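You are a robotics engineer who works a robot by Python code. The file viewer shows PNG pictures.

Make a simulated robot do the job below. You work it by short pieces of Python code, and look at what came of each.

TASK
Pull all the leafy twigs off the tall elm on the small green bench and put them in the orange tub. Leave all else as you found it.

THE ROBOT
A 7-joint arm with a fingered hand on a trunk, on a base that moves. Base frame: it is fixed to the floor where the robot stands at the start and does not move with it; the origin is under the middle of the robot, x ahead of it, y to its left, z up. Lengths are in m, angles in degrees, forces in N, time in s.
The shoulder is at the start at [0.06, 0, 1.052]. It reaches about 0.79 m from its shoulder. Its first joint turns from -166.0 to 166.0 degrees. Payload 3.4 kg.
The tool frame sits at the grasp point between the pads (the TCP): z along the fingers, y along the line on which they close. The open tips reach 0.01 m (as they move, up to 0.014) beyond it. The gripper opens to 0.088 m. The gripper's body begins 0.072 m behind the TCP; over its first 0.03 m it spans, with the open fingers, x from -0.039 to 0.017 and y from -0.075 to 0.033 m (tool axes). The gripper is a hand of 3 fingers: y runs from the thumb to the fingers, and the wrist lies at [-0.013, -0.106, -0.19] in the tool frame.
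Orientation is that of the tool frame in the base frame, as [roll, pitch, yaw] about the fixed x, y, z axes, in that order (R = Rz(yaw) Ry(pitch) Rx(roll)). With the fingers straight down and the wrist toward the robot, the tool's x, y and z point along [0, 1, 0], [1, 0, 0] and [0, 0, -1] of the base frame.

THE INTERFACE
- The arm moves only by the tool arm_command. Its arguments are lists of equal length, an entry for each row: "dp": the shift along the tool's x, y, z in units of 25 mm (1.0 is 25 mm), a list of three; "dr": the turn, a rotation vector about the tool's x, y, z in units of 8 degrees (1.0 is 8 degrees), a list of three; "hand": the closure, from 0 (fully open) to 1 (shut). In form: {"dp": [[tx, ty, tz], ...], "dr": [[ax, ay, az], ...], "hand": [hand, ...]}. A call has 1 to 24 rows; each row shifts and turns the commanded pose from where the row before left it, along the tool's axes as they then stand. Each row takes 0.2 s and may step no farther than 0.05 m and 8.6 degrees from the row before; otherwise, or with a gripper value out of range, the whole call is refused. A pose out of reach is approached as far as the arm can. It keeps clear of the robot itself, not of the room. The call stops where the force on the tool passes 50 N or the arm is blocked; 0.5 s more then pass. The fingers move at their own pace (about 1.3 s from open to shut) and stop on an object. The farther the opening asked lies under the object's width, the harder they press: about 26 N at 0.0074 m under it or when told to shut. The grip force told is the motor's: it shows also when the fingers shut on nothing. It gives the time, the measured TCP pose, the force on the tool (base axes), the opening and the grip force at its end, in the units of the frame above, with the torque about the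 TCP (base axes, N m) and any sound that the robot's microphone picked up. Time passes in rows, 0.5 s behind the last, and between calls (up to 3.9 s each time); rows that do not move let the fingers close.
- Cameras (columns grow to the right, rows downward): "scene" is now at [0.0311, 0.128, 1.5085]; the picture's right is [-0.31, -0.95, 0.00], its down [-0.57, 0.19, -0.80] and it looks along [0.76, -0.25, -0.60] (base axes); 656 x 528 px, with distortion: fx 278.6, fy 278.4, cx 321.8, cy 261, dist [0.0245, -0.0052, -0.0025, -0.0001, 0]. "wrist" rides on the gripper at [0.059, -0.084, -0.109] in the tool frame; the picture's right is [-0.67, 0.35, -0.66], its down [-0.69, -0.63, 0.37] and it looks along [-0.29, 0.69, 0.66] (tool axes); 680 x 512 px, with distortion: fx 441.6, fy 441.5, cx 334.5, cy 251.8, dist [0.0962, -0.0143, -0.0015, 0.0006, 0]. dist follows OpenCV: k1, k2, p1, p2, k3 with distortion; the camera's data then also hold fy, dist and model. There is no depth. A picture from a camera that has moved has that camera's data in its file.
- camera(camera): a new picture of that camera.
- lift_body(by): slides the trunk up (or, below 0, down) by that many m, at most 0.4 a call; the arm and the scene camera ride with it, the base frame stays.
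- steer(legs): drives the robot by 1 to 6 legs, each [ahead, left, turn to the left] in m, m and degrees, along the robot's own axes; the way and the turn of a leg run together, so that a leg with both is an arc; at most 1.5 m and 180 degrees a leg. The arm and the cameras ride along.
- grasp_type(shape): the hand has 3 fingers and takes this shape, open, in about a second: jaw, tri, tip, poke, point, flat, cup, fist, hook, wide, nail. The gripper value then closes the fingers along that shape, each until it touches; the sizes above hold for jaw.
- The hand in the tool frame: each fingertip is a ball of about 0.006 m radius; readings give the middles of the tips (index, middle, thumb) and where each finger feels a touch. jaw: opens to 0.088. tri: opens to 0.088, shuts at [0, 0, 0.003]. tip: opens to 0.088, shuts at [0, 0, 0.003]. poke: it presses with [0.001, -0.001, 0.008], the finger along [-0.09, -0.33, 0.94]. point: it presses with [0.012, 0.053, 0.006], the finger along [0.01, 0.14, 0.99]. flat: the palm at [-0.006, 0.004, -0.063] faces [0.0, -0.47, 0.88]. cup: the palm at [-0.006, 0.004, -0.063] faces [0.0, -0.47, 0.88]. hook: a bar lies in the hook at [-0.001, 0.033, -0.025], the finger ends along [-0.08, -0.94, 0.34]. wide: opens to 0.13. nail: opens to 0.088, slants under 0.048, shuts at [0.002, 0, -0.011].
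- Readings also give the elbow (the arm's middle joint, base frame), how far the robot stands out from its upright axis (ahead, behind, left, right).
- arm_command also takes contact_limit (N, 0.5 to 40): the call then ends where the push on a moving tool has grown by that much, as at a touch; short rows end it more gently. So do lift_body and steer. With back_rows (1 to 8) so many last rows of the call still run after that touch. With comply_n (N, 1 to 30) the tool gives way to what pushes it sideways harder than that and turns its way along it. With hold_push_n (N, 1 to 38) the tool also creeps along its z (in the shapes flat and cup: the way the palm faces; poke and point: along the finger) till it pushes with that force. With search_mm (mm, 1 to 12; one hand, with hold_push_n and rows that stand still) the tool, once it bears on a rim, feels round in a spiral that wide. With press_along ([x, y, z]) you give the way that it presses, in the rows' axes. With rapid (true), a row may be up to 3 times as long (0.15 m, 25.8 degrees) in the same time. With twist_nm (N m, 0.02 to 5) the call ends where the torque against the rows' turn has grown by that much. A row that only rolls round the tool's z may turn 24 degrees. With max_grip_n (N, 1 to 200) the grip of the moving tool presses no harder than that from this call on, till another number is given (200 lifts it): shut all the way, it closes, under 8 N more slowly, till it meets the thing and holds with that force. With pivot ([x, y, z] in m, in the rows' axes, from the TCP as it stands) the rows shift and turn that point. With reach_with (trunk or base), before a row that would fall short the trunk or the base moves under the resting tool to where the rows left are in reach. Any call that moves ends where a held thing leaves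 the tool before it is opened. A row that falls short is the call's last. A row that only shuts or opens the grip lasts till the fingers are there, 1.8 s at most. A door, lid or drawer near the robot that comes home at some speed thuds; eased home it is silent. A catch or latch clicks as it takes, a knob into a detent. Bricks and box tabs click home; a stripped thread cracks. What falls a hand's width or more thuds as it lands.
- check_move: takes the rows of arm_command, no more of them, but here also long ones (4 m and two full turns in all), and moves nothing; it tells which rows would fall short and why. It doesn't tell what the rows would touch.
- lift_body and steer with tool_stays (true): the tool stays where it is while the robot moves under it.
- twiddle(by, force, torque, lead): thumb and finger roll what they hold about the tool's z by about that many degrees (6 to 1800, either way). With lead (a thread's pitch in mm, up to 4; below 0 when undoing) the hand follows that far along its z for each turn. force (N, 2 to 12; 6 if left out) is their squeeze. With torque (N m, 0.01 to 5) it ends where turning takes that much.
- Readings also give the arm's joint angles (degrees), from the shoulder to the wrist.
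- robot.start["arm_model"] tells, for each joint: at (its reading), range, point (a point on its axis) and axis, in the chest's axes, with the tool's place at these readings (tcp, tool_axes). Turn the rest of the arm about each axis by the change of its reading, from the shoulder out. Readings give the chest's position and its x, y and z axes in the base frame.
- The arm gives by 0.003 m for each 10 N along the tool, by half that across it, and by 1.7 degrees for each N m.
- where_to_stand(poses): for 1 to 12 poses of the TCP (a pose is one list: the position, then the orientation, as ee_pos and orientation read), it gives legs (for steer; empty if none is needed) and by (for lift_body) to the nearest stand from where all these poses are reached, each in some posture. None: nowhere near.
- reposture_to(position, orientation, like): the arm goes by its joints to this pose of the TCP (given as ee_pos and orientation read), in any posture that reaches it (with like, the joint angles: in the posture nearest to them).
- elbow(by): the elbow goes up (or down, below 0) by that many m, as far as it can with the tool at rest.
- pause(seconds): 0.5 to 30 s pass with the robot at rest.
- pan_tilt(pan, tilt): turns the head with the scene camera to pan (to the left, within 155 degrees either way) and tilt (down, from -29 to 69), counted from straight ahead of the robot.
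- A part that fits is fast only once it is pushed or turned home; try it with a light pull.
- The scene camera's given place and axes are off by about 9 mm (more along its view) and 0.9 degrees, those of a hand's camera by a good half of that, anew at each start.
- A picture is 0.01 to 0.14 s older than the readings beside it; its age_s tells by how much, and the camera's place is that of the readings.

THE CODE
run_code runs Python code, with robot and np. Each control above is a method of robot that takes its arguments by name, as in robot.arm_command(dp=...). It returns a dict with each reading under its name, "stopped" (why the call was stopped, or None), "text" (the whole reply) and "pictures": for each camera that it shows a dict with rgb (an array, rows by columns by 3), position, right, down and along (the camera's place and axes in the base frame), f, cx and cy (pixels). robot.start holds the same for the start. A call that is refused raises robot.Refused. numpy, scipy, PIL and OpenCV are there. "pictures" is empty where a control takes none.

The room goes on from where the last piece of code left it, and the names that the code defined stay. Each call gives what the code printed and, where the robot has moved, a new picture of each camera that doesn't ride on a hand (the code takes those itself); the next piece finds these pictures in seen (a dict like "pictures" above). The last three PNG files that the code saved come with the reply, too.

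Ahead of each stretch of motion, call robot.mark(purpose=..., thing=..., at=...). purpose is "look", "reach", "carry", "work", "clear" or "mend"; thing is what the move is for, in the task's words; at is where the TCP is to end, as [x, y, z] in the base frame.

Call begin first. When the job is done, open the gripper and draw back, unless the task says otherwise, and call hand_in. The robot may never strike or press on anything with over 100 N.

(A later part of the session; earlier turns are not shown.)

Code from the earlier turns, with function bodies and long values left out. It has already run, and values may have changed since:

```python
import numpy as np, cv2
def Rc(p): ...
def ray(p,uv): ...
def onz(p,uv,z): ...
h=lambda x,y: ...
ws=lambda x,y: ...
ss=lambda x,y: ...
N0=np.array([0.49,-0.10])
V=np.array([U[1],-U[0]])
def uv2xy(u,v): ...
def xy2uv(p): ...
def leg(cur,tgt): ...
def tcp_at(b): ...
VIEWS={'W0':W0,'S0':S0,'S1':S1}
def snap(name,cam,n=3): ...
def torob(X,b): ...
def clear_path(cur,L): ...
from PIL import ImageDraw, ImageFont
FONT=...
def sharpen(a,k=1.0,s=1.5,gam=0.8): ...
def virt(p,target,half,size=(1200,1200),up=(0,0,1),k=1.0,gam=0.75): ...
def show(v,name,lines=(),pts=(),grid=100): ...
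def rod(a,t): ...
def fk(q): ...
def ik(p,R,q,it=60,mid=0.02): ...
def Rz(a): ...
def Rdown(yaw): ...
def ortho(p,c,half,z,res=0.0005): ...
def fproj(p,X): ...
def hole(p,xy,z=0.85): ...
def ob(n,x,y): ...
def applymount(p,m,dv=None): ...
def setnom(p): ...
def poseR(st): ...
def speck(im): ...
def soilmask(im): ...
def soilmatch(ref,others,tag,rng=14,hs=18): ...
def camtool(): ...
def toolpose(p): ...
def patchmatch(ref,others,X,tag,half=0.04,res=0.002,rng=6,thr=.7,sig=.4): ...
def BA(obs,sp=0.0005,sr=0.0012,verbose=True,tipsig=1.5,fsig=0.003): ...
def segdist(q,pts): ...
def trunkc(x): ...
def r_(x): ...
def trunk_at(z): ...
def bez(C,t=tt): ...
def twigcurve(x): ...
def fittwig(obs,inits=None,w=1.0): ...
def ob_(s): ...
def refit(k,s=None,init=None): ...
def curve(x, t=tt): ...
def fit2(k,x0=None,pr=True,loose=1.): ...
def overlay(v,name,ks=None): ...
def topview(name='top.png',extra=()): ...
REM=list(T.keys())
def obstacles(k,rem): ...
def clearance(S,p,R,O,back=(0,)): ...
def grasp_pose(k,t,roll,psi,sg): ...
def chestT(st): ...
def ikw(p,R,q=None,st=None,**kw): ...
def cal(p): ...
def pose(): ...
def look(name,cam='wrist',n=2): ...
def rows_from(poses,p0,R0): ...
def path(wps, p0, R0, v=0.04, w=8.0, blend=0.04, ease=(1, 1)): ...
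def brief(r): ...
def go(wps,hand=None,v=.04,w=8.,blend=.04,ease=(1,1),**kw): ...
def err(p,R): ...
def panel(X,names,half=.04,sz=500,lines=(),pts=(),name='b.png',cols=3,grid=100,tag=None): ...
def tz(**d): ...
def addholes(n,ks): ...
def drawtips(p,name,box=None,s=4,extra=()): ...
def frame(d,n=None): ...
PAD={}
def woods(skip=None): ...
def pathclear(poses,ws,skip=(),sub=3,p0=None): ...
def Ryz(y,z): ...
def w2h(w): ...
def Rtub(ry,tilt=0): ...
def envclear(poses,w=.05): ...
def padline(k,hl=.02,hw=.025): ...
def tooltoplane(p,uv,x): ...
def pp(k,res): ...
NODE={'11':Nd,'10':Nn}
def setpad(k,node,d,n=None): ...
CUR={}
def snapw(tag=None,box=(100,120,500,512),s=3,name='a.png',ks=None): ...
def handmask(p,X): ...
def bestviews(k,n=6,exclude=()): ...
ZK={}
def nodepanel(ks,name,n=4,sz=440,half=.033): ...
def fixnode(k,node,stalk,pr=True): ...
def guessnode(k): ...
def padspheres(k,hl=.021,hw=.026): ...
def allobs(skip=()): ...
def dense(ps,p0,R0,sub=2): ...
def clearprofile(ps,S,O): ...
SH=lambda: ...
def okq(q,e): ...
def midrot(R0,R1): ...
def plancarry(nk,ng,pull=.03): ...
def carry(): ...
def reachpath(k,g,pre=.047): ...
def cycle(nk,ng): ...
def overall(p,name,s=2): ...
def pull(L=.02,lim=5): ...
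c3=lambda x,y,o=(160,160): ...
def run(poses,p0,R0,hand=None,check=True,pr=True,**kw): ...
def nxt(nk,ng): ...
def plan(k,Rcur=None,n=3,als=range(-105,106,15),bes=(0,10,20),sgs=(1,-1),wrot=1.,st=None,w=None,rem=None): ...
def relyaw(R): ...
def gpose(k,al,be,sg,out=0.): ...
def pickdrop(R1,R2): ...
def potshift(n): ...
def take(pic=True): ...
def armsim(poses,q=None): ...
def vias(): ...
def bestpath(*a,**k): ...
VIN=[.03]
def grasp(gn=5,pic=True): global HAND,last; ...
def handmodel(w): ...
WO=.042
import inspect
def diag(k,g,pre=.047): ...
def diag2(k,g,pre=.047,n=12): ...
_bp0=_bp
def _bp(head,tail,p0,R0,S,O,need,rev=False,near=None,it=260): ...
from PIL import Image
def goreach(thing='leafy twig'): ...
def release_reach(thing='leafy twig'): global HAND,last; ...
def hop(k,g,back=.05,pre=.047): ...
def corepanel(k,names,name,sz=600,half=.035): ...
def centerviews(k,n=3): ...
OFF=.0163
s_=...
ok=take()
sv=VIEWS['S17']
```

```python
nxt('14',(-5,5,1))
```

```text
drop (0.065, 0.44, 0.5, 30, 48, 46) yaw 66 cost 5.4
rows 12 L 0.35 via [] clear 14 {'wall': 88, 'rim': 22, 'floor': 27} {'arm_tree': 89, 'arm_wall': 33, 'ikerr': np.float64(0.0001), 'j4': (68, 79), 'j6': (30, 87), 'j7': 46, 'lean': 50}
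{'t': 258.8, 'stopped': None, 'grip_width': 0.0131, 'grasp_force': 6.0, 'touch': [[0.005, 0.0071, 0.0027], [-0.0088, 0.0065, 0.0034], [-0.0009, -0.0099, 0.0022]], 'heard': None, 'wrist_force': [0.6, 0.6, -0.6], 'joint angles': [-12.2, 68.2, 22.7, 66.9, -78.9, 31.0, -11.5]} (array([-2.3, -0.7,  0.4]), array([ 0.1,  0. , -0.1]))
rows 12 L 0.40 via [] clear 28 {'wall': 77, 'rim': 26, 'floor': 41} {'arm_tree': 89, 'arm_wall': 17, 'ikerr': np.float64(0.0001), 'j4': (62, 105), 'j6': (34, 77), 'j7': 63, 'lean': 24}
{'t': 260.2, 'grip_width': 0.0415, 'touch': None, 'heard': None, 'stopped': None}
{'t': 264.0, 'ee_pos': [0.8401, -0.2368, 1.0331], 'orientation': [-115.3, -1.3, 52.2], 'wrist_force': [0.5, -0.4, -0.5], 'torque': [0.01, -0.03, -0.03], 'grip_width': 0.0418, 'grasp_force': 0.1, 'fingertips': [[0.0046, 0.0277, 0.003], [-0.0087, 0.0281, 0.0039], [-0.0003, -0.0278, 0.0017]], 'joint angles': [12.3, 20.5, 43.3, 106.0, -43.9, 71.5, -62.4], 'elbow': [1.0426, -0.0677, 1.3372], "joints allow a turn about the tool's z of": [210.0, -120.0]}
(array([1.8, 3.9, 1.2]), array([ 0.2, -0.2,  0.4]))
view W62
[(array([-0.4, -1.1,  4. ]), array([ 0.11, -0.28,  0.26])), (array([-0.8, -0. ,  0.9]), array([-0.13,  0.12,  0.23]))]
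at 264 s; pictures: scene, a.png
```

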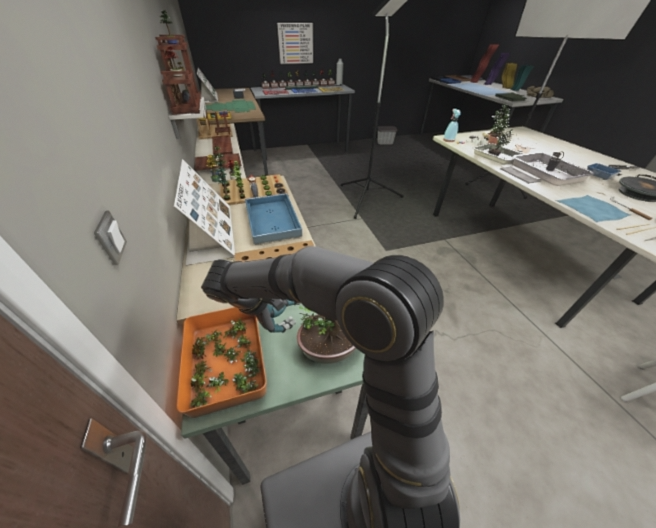

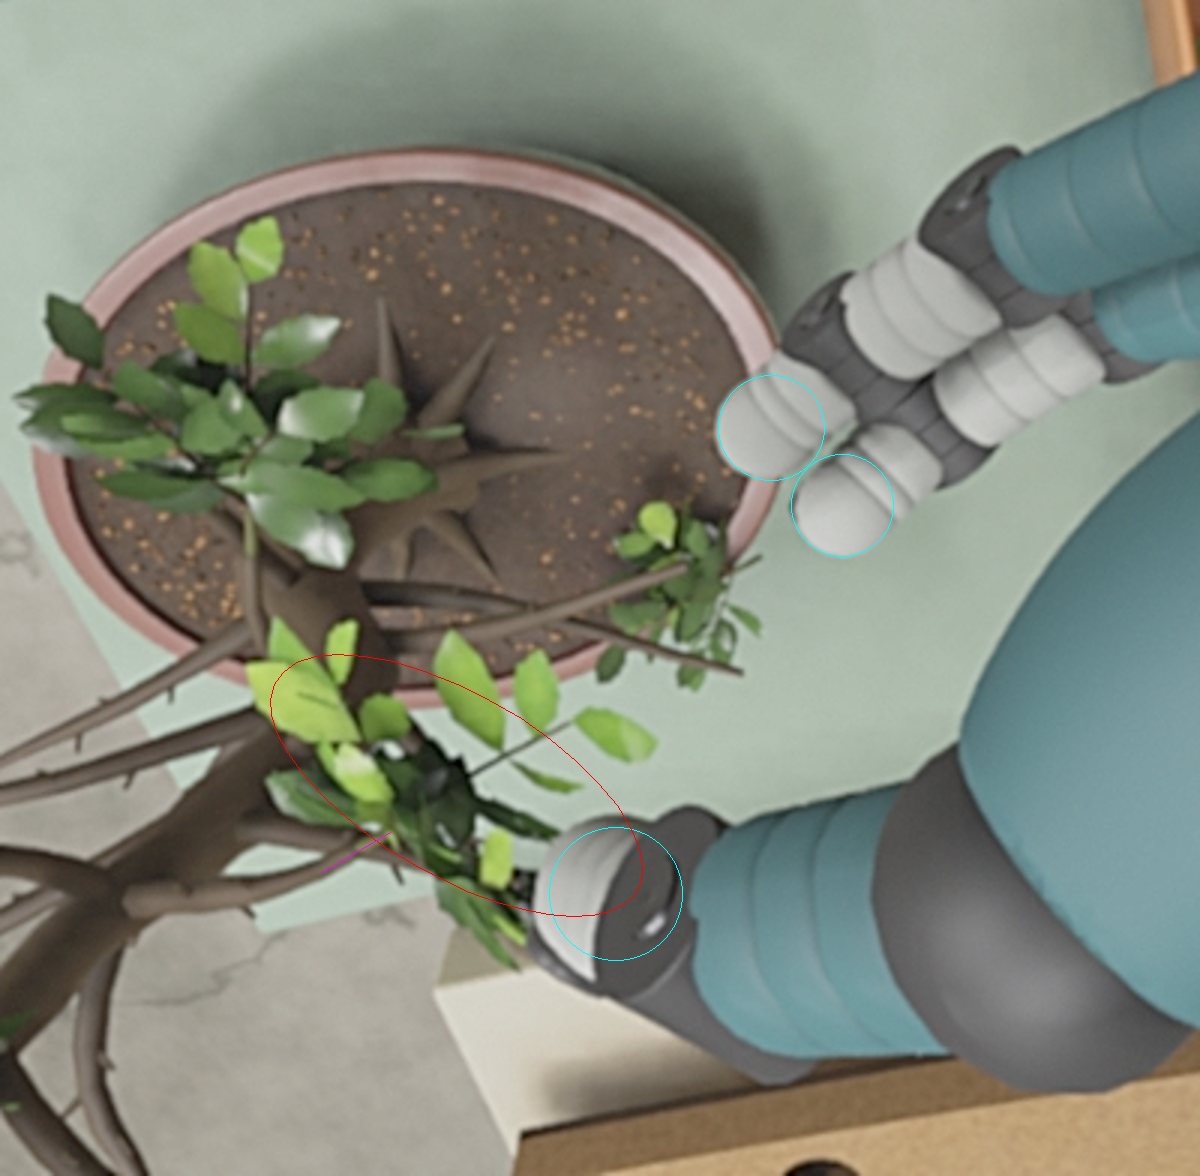

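```python
def rollpad(k,deg):
    Fr=PAD[k][1]; f_=np.radians(deg); PAD[k][1]=frame(Fr[:,0],np.cos(f_)*Fr[:,2]+np.sin(f_)*Fr[:,1])
rollpad('14',12)
corepanel('14',['W62','W11','W21'],'a.png')
pg_,Rg_,a_=gpose('14',*CUR['g']); pc,Rcur_=pose(); ps_=path([(pg_,Rg_)],pc,Rcur_,v=.01)
print(np.round(clearprofile(ps_,handmodel(WO),allobs(('14',)))*1e3),np.round(clearprofile(ps_,handmodel(WO),padspheres('14'))*1e3),armsim(ps_),VIN)
```

```text
[44. 39. 33. 28. 25. 21. 19.] [23. 19. 14. 11. 10.  9.  8.] {'arm_tree': 142, 'arm_wall': 98, 'ikerr': np.float64(0.0002), 'j4': (107, 113), 'j6': (57, 71), 'j7': 62, 'lean': 20} [0.03]
at 264 s; pictures: a.png
```

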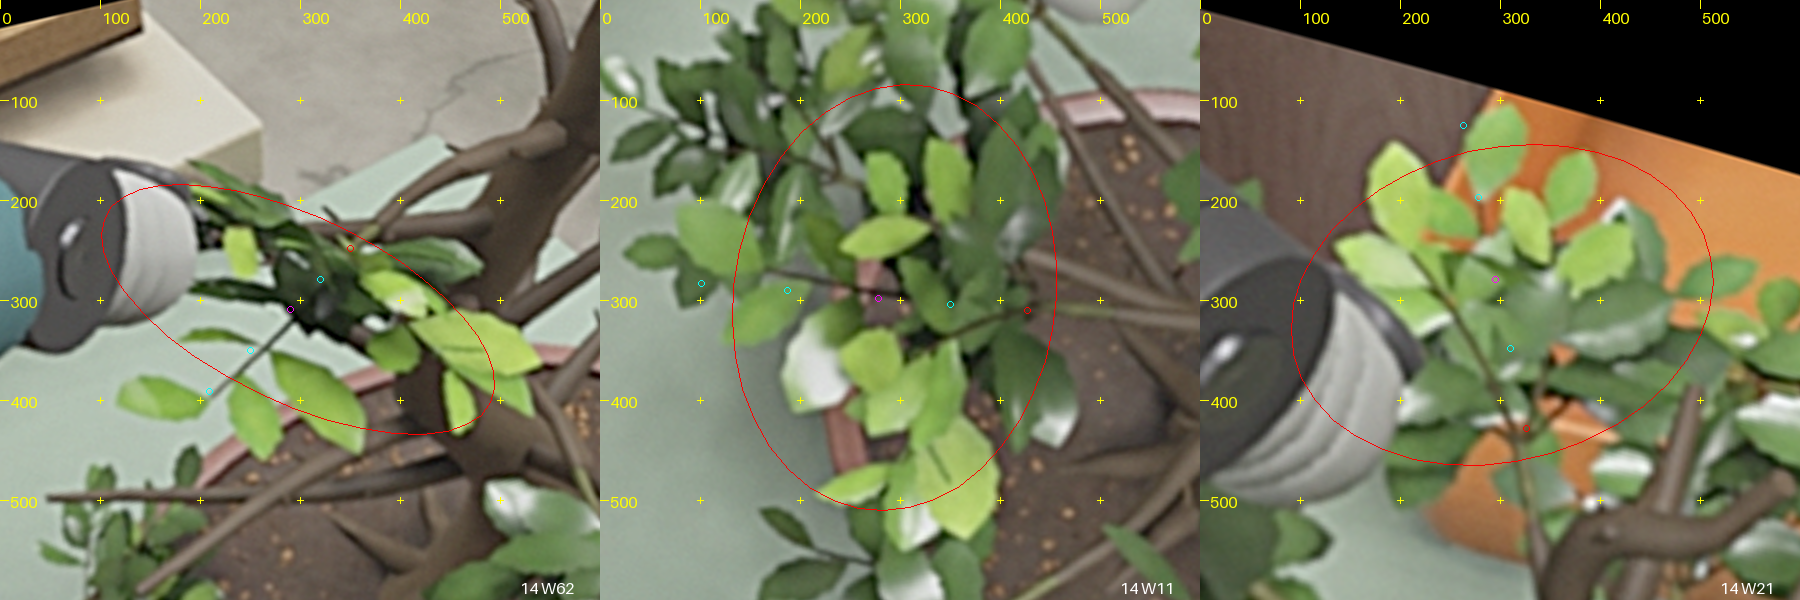

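```python
ok=take(); print(ok,REM)
if ok:
    for k in('12','9'): pp(k,plan(k,pose()[1],n=3,wrot=.2,als=range(-90,91,10),bes=(0,5,10,15,20)))
    corepanel('12',centerviews('12'),'c.png')
```

```text
(array([ 1.4, -1.1,  1.1]), array([-0.2,  0.1,  0. ])) {'t': 266.4, 'stopped': None, 'touch': None, 'heard': None, 'wrist_force': [0.0, 0.3, 0.3]}
view W63
{'t': 268.1, 'stopped': None, 'grip_width': 0.0159, 'grasp_force': 6.1, 'fingertips': [[0.0044, 0.0105, 0.003], [-0.0092, 0.0107, 0.0031], [-0.0003, -0.0158, 0.0019]], 'touch': [[0.0045, 0.0066, 0.0028], [-0.0095, 0.0066, 0.0018], [0.0002, -0.0122, 0.0011]], 'heard': 'pop', 'mean force': [0.1, 0.0, -0.11], 'torque': [0.04, 0.0, 0.04]}
view W64
True ['9', '12']
12 c -7.5 al -20 be 5 sg 1 clear 0.023 yaw 141 flange 49 rot 28 [ -9.  10.  15. 134. -64.  48. -56.]
12 c -7.4 al -20 be 10 sg 1 clear 0.023 yaw 138 flange 44 rot 27 [ -7.   8.  14. 133. -56.  46. -66.]
12 c -7.3 al -20 be 0 sg 1 clear 0.022 yaw 149 flange 54 rot 31 [-11.  12.  16. 135. -71.  52. -48.]
 9 c -9.2 al -10 be 0 sg 1 clear 0.019 yaw 164 flange 23 rot 53 [   9.   -2.   10.  118.  -13.   55. -150.]
 9 c -9.2 al -10 be 5 sg 1 clear 0.021 yaw 162 flange 19 rot 55 [  10.    1.    9.  113.  -11.   61. -152.]
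 9 c -8.9 al -20 be 0 sg 1 clear 0.018 yaw 164 flange 28 rot 48 [   3.    2.    9.  115.  -22.   61. -134.]
at 268 s; pictures: scene, a.png, b.png, c.png
```

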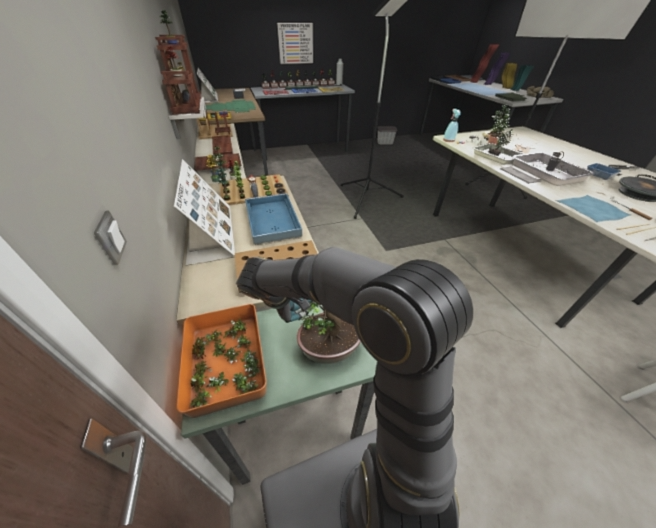

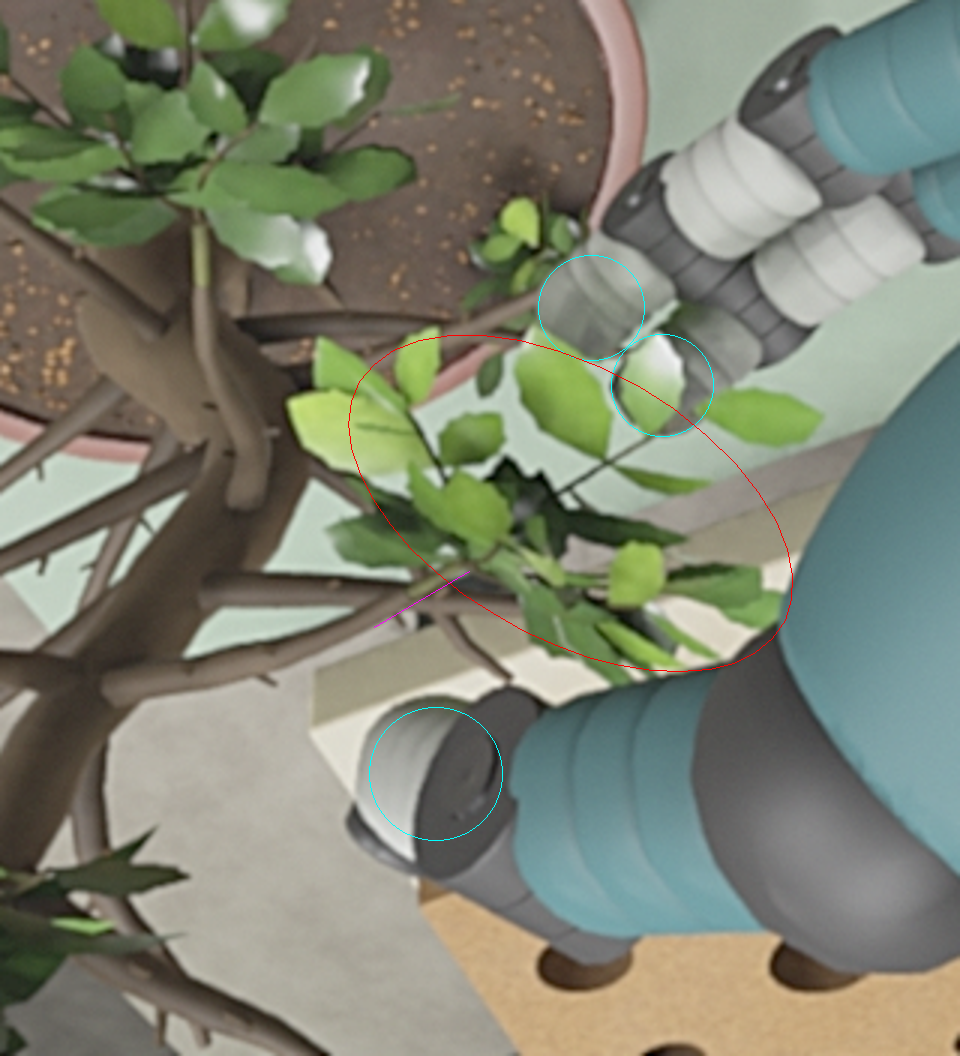

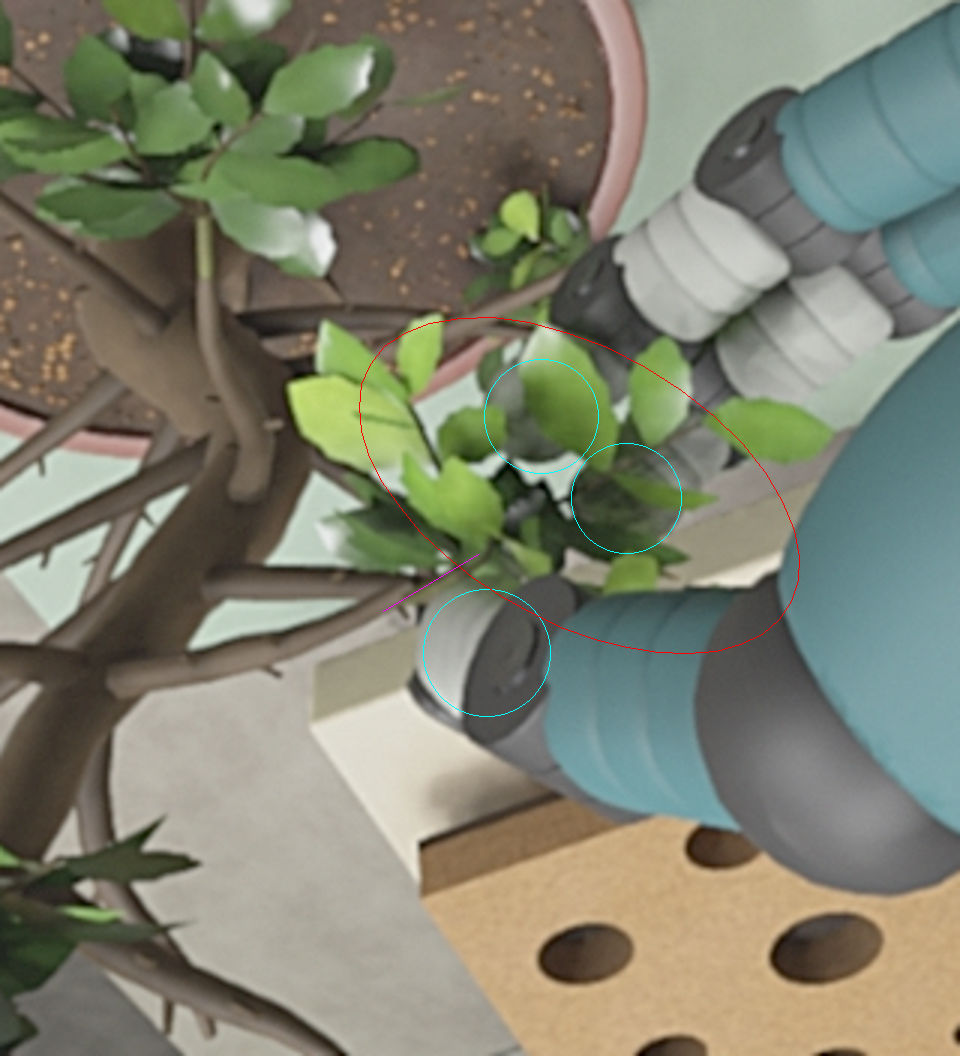

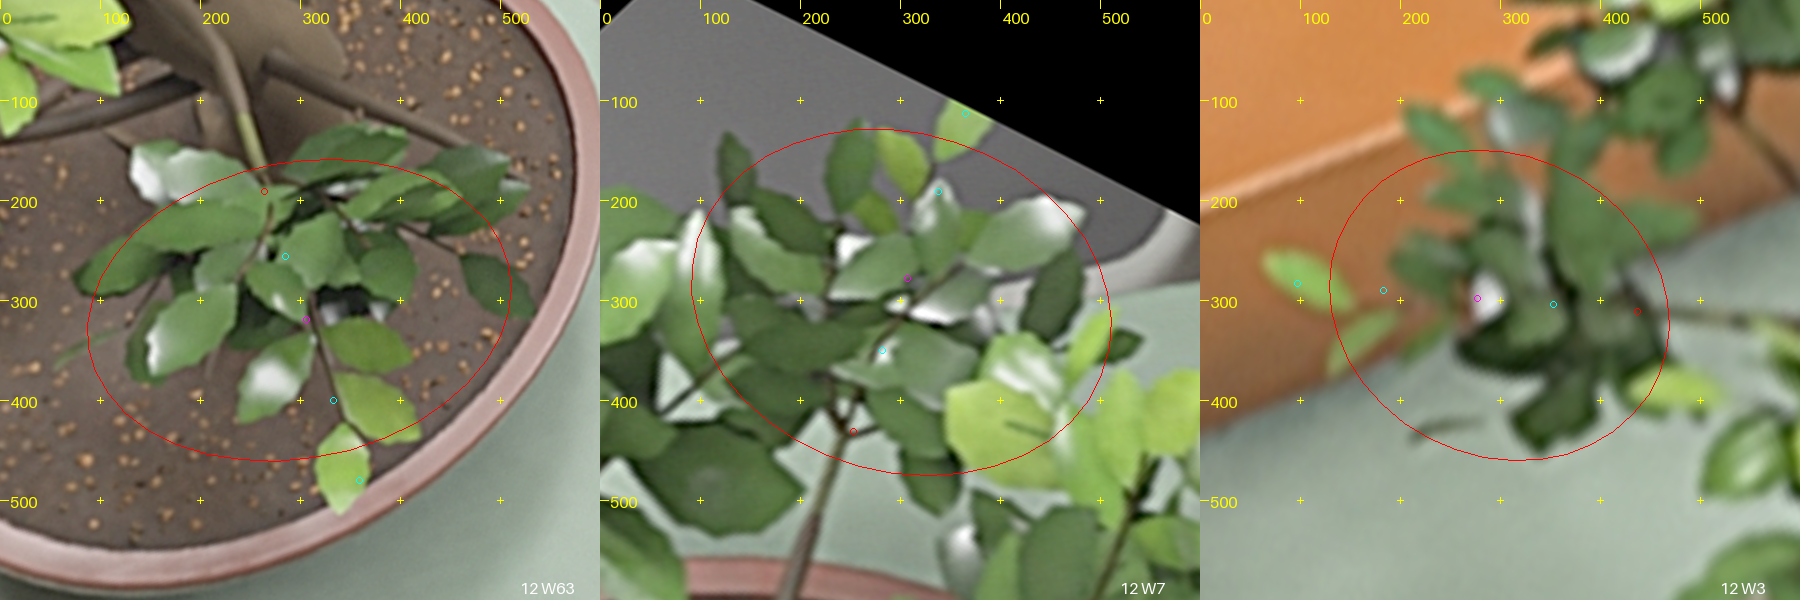

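```python
def leanof(p,R):
    d=p-R@np.array([.013,.106,.19])-SH(); D=np.linalg.norm(d); return 90-np.degrees(np.arcsin(d[2]/D))-np.degrees(np.arccos(np.clip((.263**2+D*D-.312**2)/(2*.263*D),-1,1))),D
for k in('12','9'):
  for al in(-20,-30,-40,-50,-60):
    for be in(0,10):
        p_,R_,a_=gpose(k,al,be,1); print(k,al,be,'lean',[round(leanof(p_+a_*t,R_)[0]) for t in(0,.047,.082)],'D %.2f'%leanof(p_+a_*.082,R_)[1],'yaw %.0f'%relyaw(R_),'clear %.0f'%(1e3*clearprofile([(p_+a_*t,R_) for t in(0,.025,.05)],handmodel(WO),allobs((k,) if k=='12' else ('9','12'))).min()))
corepanel('9',centerviews('9'),'c.png')
```

```text
12 -20 0 lean [20, 17, 16] D 0.28 yaw 149 clear 22
12 -20 10 lean [16, 13, 11] D 0.29 yaw 138 clear 23
12 -30 0 lean [25, 25, 25] D 0.33 yaw 149 clear 21
12 -30 10 lean [21, 20, 20] D 0.33 yaw 132 clear 24
12 -40 0 lean [31, 32, 33] D 0.37 yaw 149 clear 21
12 -40 10 lean [27, 27, 28] D 0.37 yaw 126 clear 23
12 -50 0 lean [37, 39, 41] D 0.42 yaw 149 clear 20
12 -50 10 lean [32, 34, 36] D 0.41 yaw 121 clear 22
12 -60 0 lean [42, 46, 49] D 0.46 yaw 149 clear 20
12 -60 10 lean [37, 40, 43] D 0.45 yaw 115 clear 21
9 -20 0 lean [10, 3, -2] D 0.36 yaw 164 clear 18
9 -20 10 lean [15, 8, 4] D 0.39 yaw 159 clear 21
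9 -30 0 lean [15, 10, 7] D 0.38 yaw 164 clear 18
9 -30 10 lean [20, 15, 11] D 0.41 yaw 157 clear 20
9 -40 0 lean [22, 18, 17] D 0.41 yaw 164 clear 17
9 -40 10 lean [26, 22, 20] D 0.43 yaw 155 clear 19
9 -50 0 lean [29, 27, 27] D 0.44 yaw 164 clear 16
9 -50 10 lean [32, 30, 29] D 0.46 yaw 153 clear 18
9 -60 0 lean [36, 36, 37] D 0.47 yaw 164 clear 16
9 -60 10 lean [38, 38, 39] D 0.49 yaw 152 clear 17
at 268 s; pictures: c.png
```

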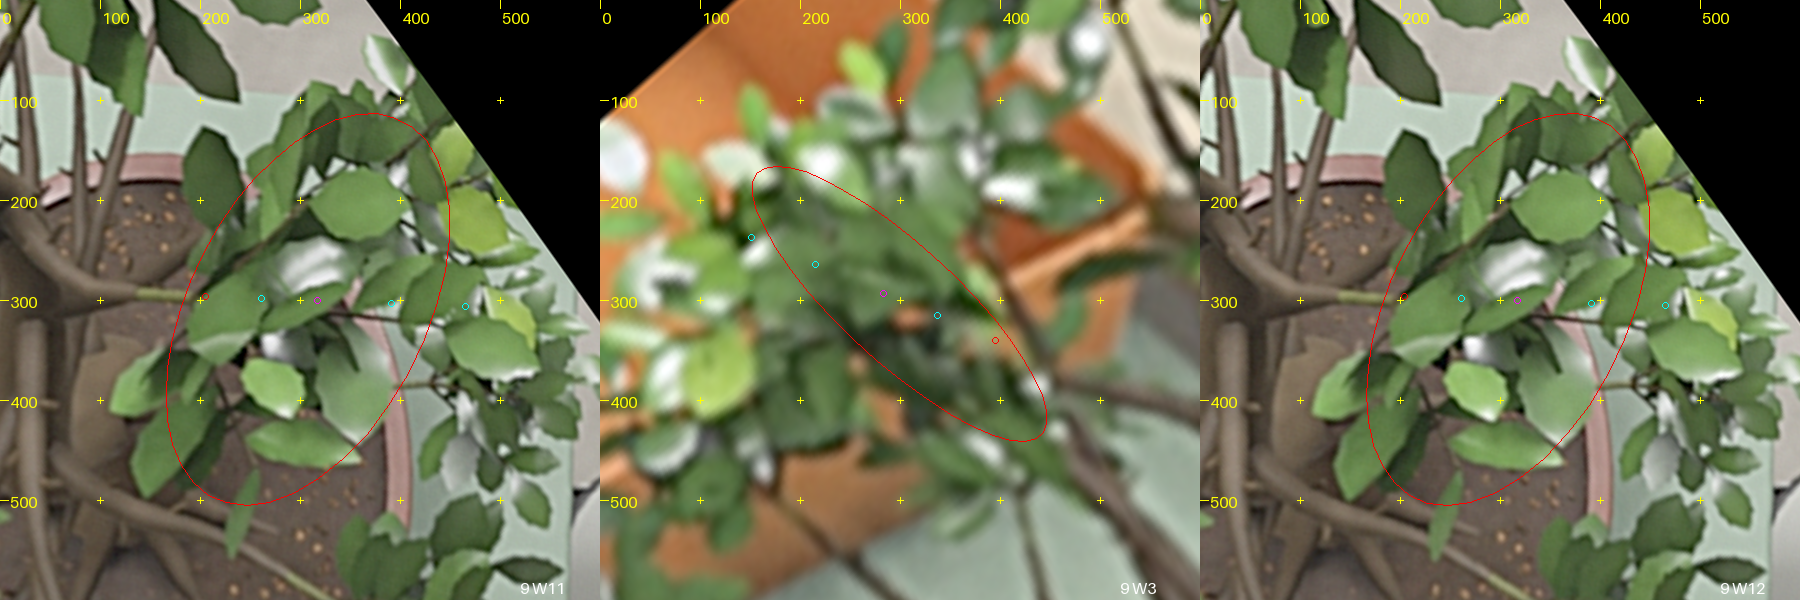

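```python
nxt('12',(-30,8,1))
```

```text
drop (0.26, 0.515, 1, 15, 40, 53) yaw 104 cost 8.0
rows 12 L 0.42 via [] clear 16 {'wall': 39, 'rim': 19, 'floor': 39} {'arm_tree': 154, 'arm_wall': 20, 'ikerr': np.float64(0.0), 'j4': (101, 113), 'j6': (20, 58), 'j7': 58, 'lean': 18}
{'t': 271.1, 'stopped': None, 'grip_width': 0.0142, 'grasp_force': 5.5, 'touch': [[0.0047, 0.0067, 0.002], [-0.0089, 0.0055, 0.0019], [-0.0001, -0.0121, 0.001]], 'heard': None, 'wrist_force': [0.3, 0.7, 0.1], 'joint angles': [-8.9, 50.3, 32.6, 101.0, -47.9, 19.9, -43.9]} (array([0.1, 1.7, 1.4]), array([-0.1, -0.1, -0.1]))
rows 11 L 0.37 via [] clear 26 {'wall': 28, 'rim': 25, 'floor': 50} {'arm_tree': 169, 'arm_wall': -21, 'ikerr': np.float64(0.0), 'j4': (97, 126), 'j6': (24, 66), 'j7': 53, 'lean': 20}
{'t': 272.6, 'grip_width': 0.0421, 'touch': None, 'heard': None, 'stopped': None}
{'t': 275.3, 'ee_pos': [0.8759, -0.1959, 0.9856], 'orientation': [-104.9, -3.9, 59.6], 'wrist_force': [0.4, -0.3, -1.4], 'torque': [0.0, 0.05, -0.03], 'grip_width': 0.0419, 'grasp_force': 0.0, 'fingertips': [[0.0049, 0.027, 0.0027], [-0.0096, 0.0267, 0.0034], [-0.0001, -0.0283, 0.0025]], 'joint angles': [-4.1, 14.8, 29.4, 126.0, -53.0, 61.9, -52.3], 'elbow': [1.0757, -0.0777, 1.3463], "joints allow a turn about the tool's z of": [50.0, -150.0]}
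(array([-0.2,  0.1, -3.3]), array([0.1, 0. , 0.2]))
view W65
[(array([-0.7,  1.5,  1.9]), array([-0.29, -0.06,  0.22])), (array([0.8, 0.2, 1.3]), array([-0.41,  0.09,  0.17]))]
at 275 s; pictures: scene, a.png
```

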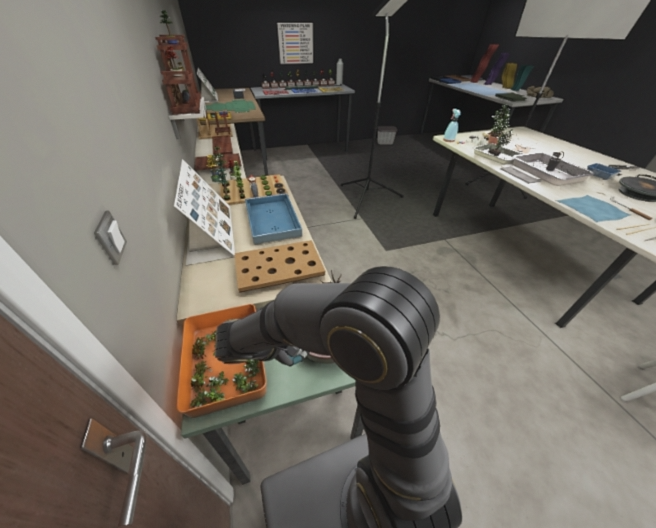

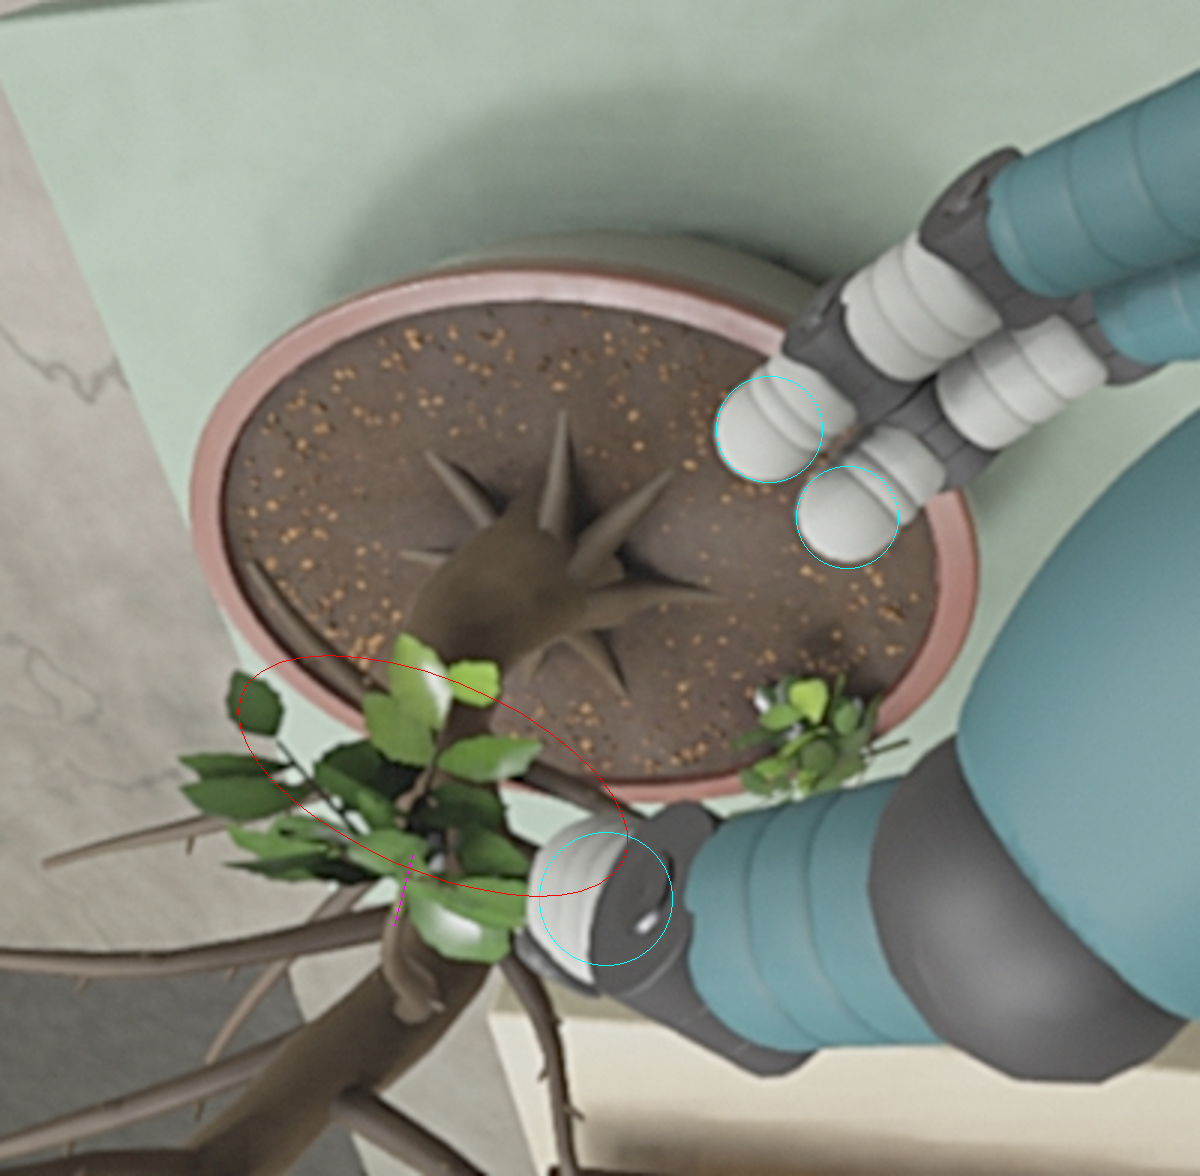

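```python
PAD['12'][0]=NODE['12']+PAD['12'][1][:,0]*.0148+PAD['12'][1][:,2]*.0005
ok=take(); print(ok,REM)
if ok: nodepanel(['9'],'c.png')
```

```text
(array([-0.4, -0.1,  1.2]), array([-0. , -0. ,  0.1])) {'t': 277.9, 'stopped': None, 'touch': None, 'heard': None, 'wrist_force': [0.3, 0.5, 0.5]}
view W66
{'t': 280.0, 'stopped': None, 'grip_width': 0.0101, 'grasp_force': 6.3, 'fingertips': [[0.0047, 0.0062, 0.0042], [-0.0091, 0.0058, 0.0033], [0.0003, -0.0166, 0.0031]], 'touch': [[0.0042, 0.0016, 0.0026], [-0.0097, 0.0025, 0.0018], [-0.0003, -0.016, 0.0015]], 'heard': 'pop', 'mean force': [-0.1, 0.05, 0.24], 'torque': [0.02, -0.02, 0.01]}
view W67
True ['9']
at 280 s; pictures: scene, a.png, b.png, c.png
```

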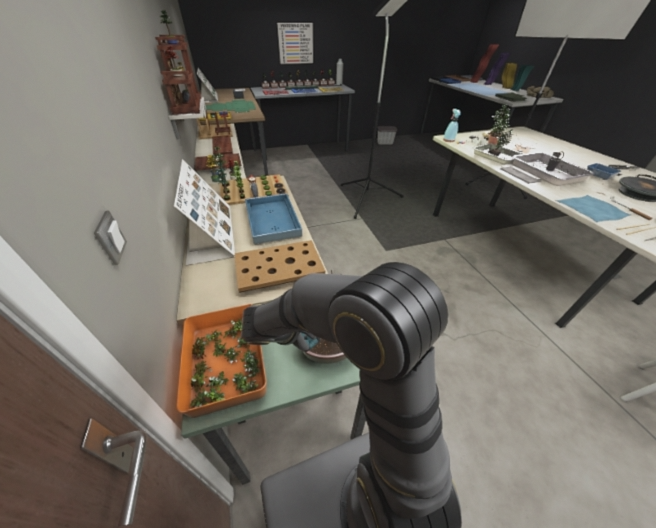

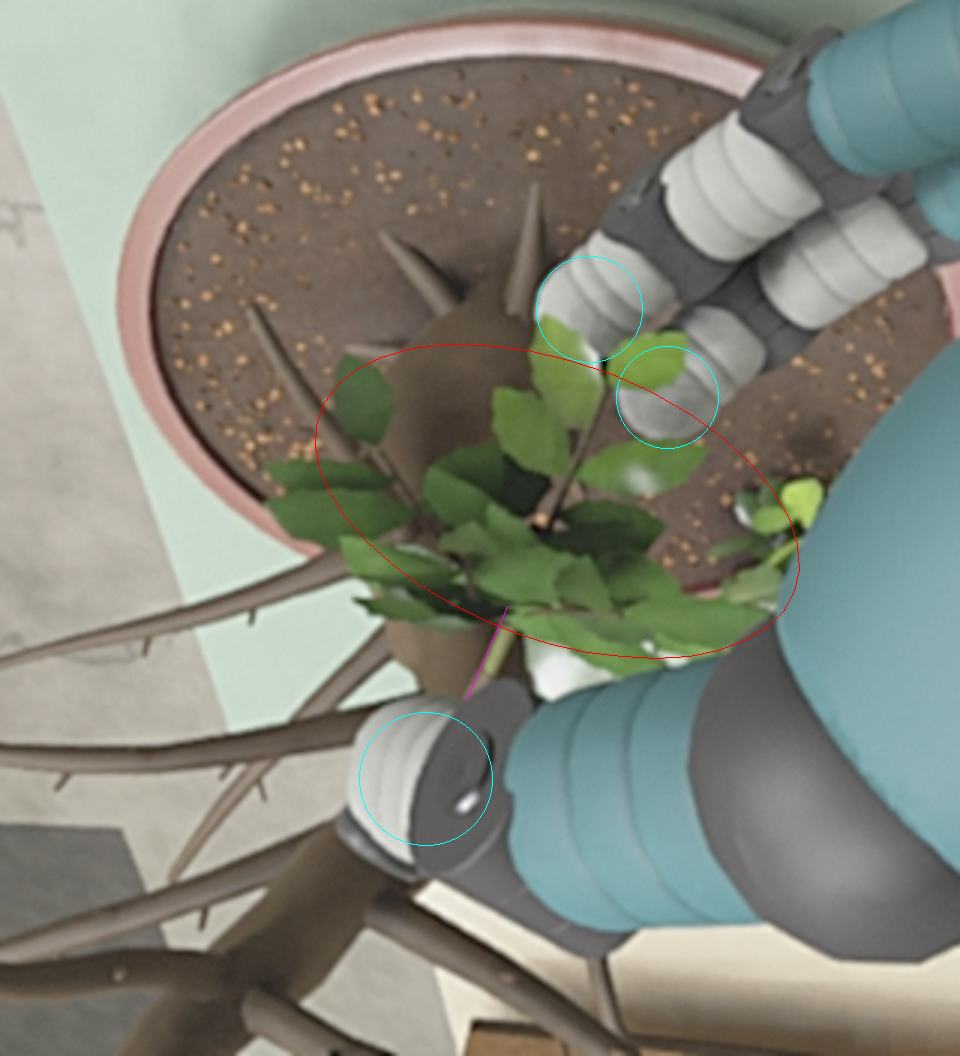

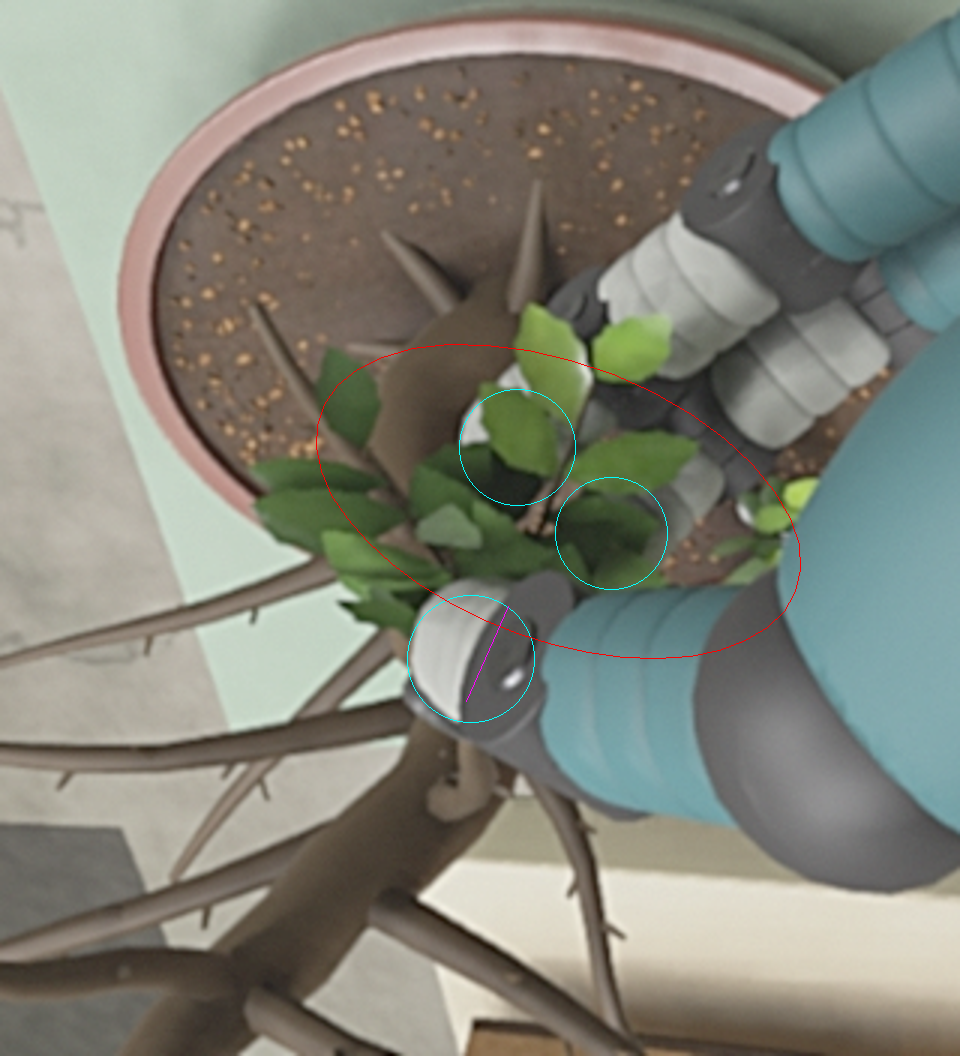

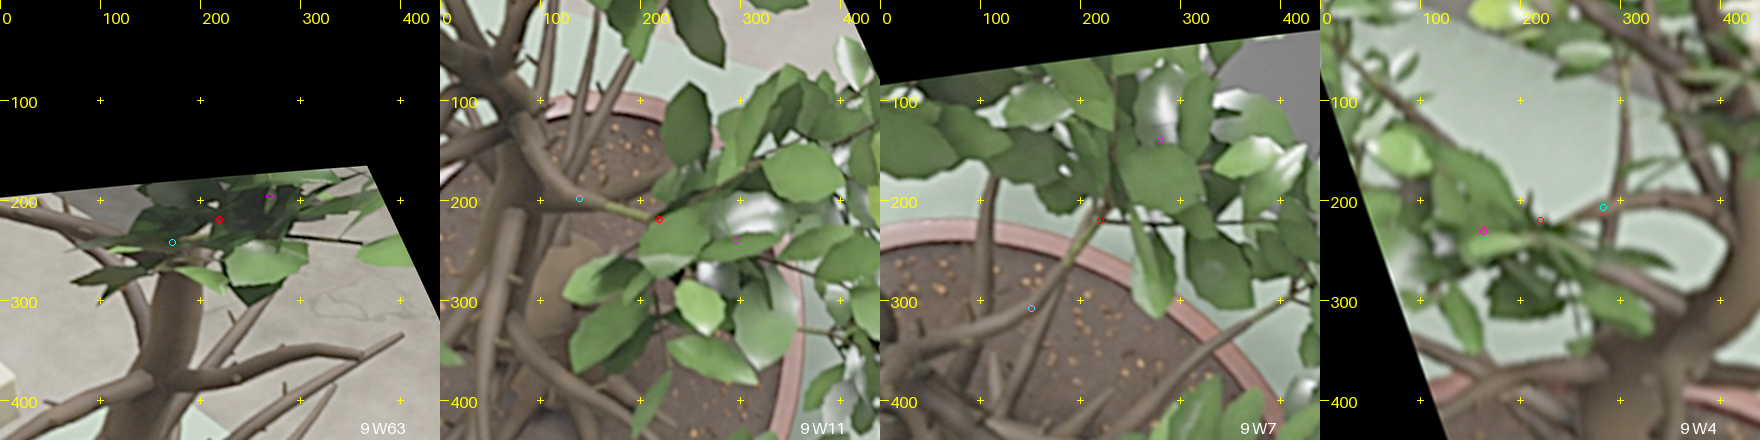

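```python
def multipanel(k,names,name,sz=480,half=.035,cols=4,X=None):
    X=guessnode(k) if X is None else X; ims=[]; ZK[k]={}
    for nm in names:
        v=virt(VIEWS[nm],X,half,size=(sz,sz),k=1.2,gam=.6); v['R']=Rc(v); ZK[k][nm]=v; d_=PAD[k][1][:,0]
        im=show(v,None,[],[('',NODE[k],'red'),('',NODE[k]-d_*.01,'cyan'),('',NODE[k]+d_*OFF,'magenta'),('',NODE[k]+d_*.035,'magenta')],grid=100); ImageDraw.Draw(im).text((sz-80,sz-22),k+' '+nm,fill='white',font=FONT); ims.append(np.array(im))
    while len(ims)%cols: ims.append(np.zeros((sz,sz,3),'uint8'))
    Image.fromarray(np.vstack([np.hstack(ims[i:i+cols]) for i in range(0,len(ims),cols)])).save(name)
vs=bestviews('9',12); print(vs); multipanel('9',vs,'a.png')
```

```text
['W63', 'W11', 'W7', 'W4', 'W62', 'W21', 'W64', 'W3', 'W12', 'W0', 'W10', 'W8']
at 280 s; pictures: a.png
```

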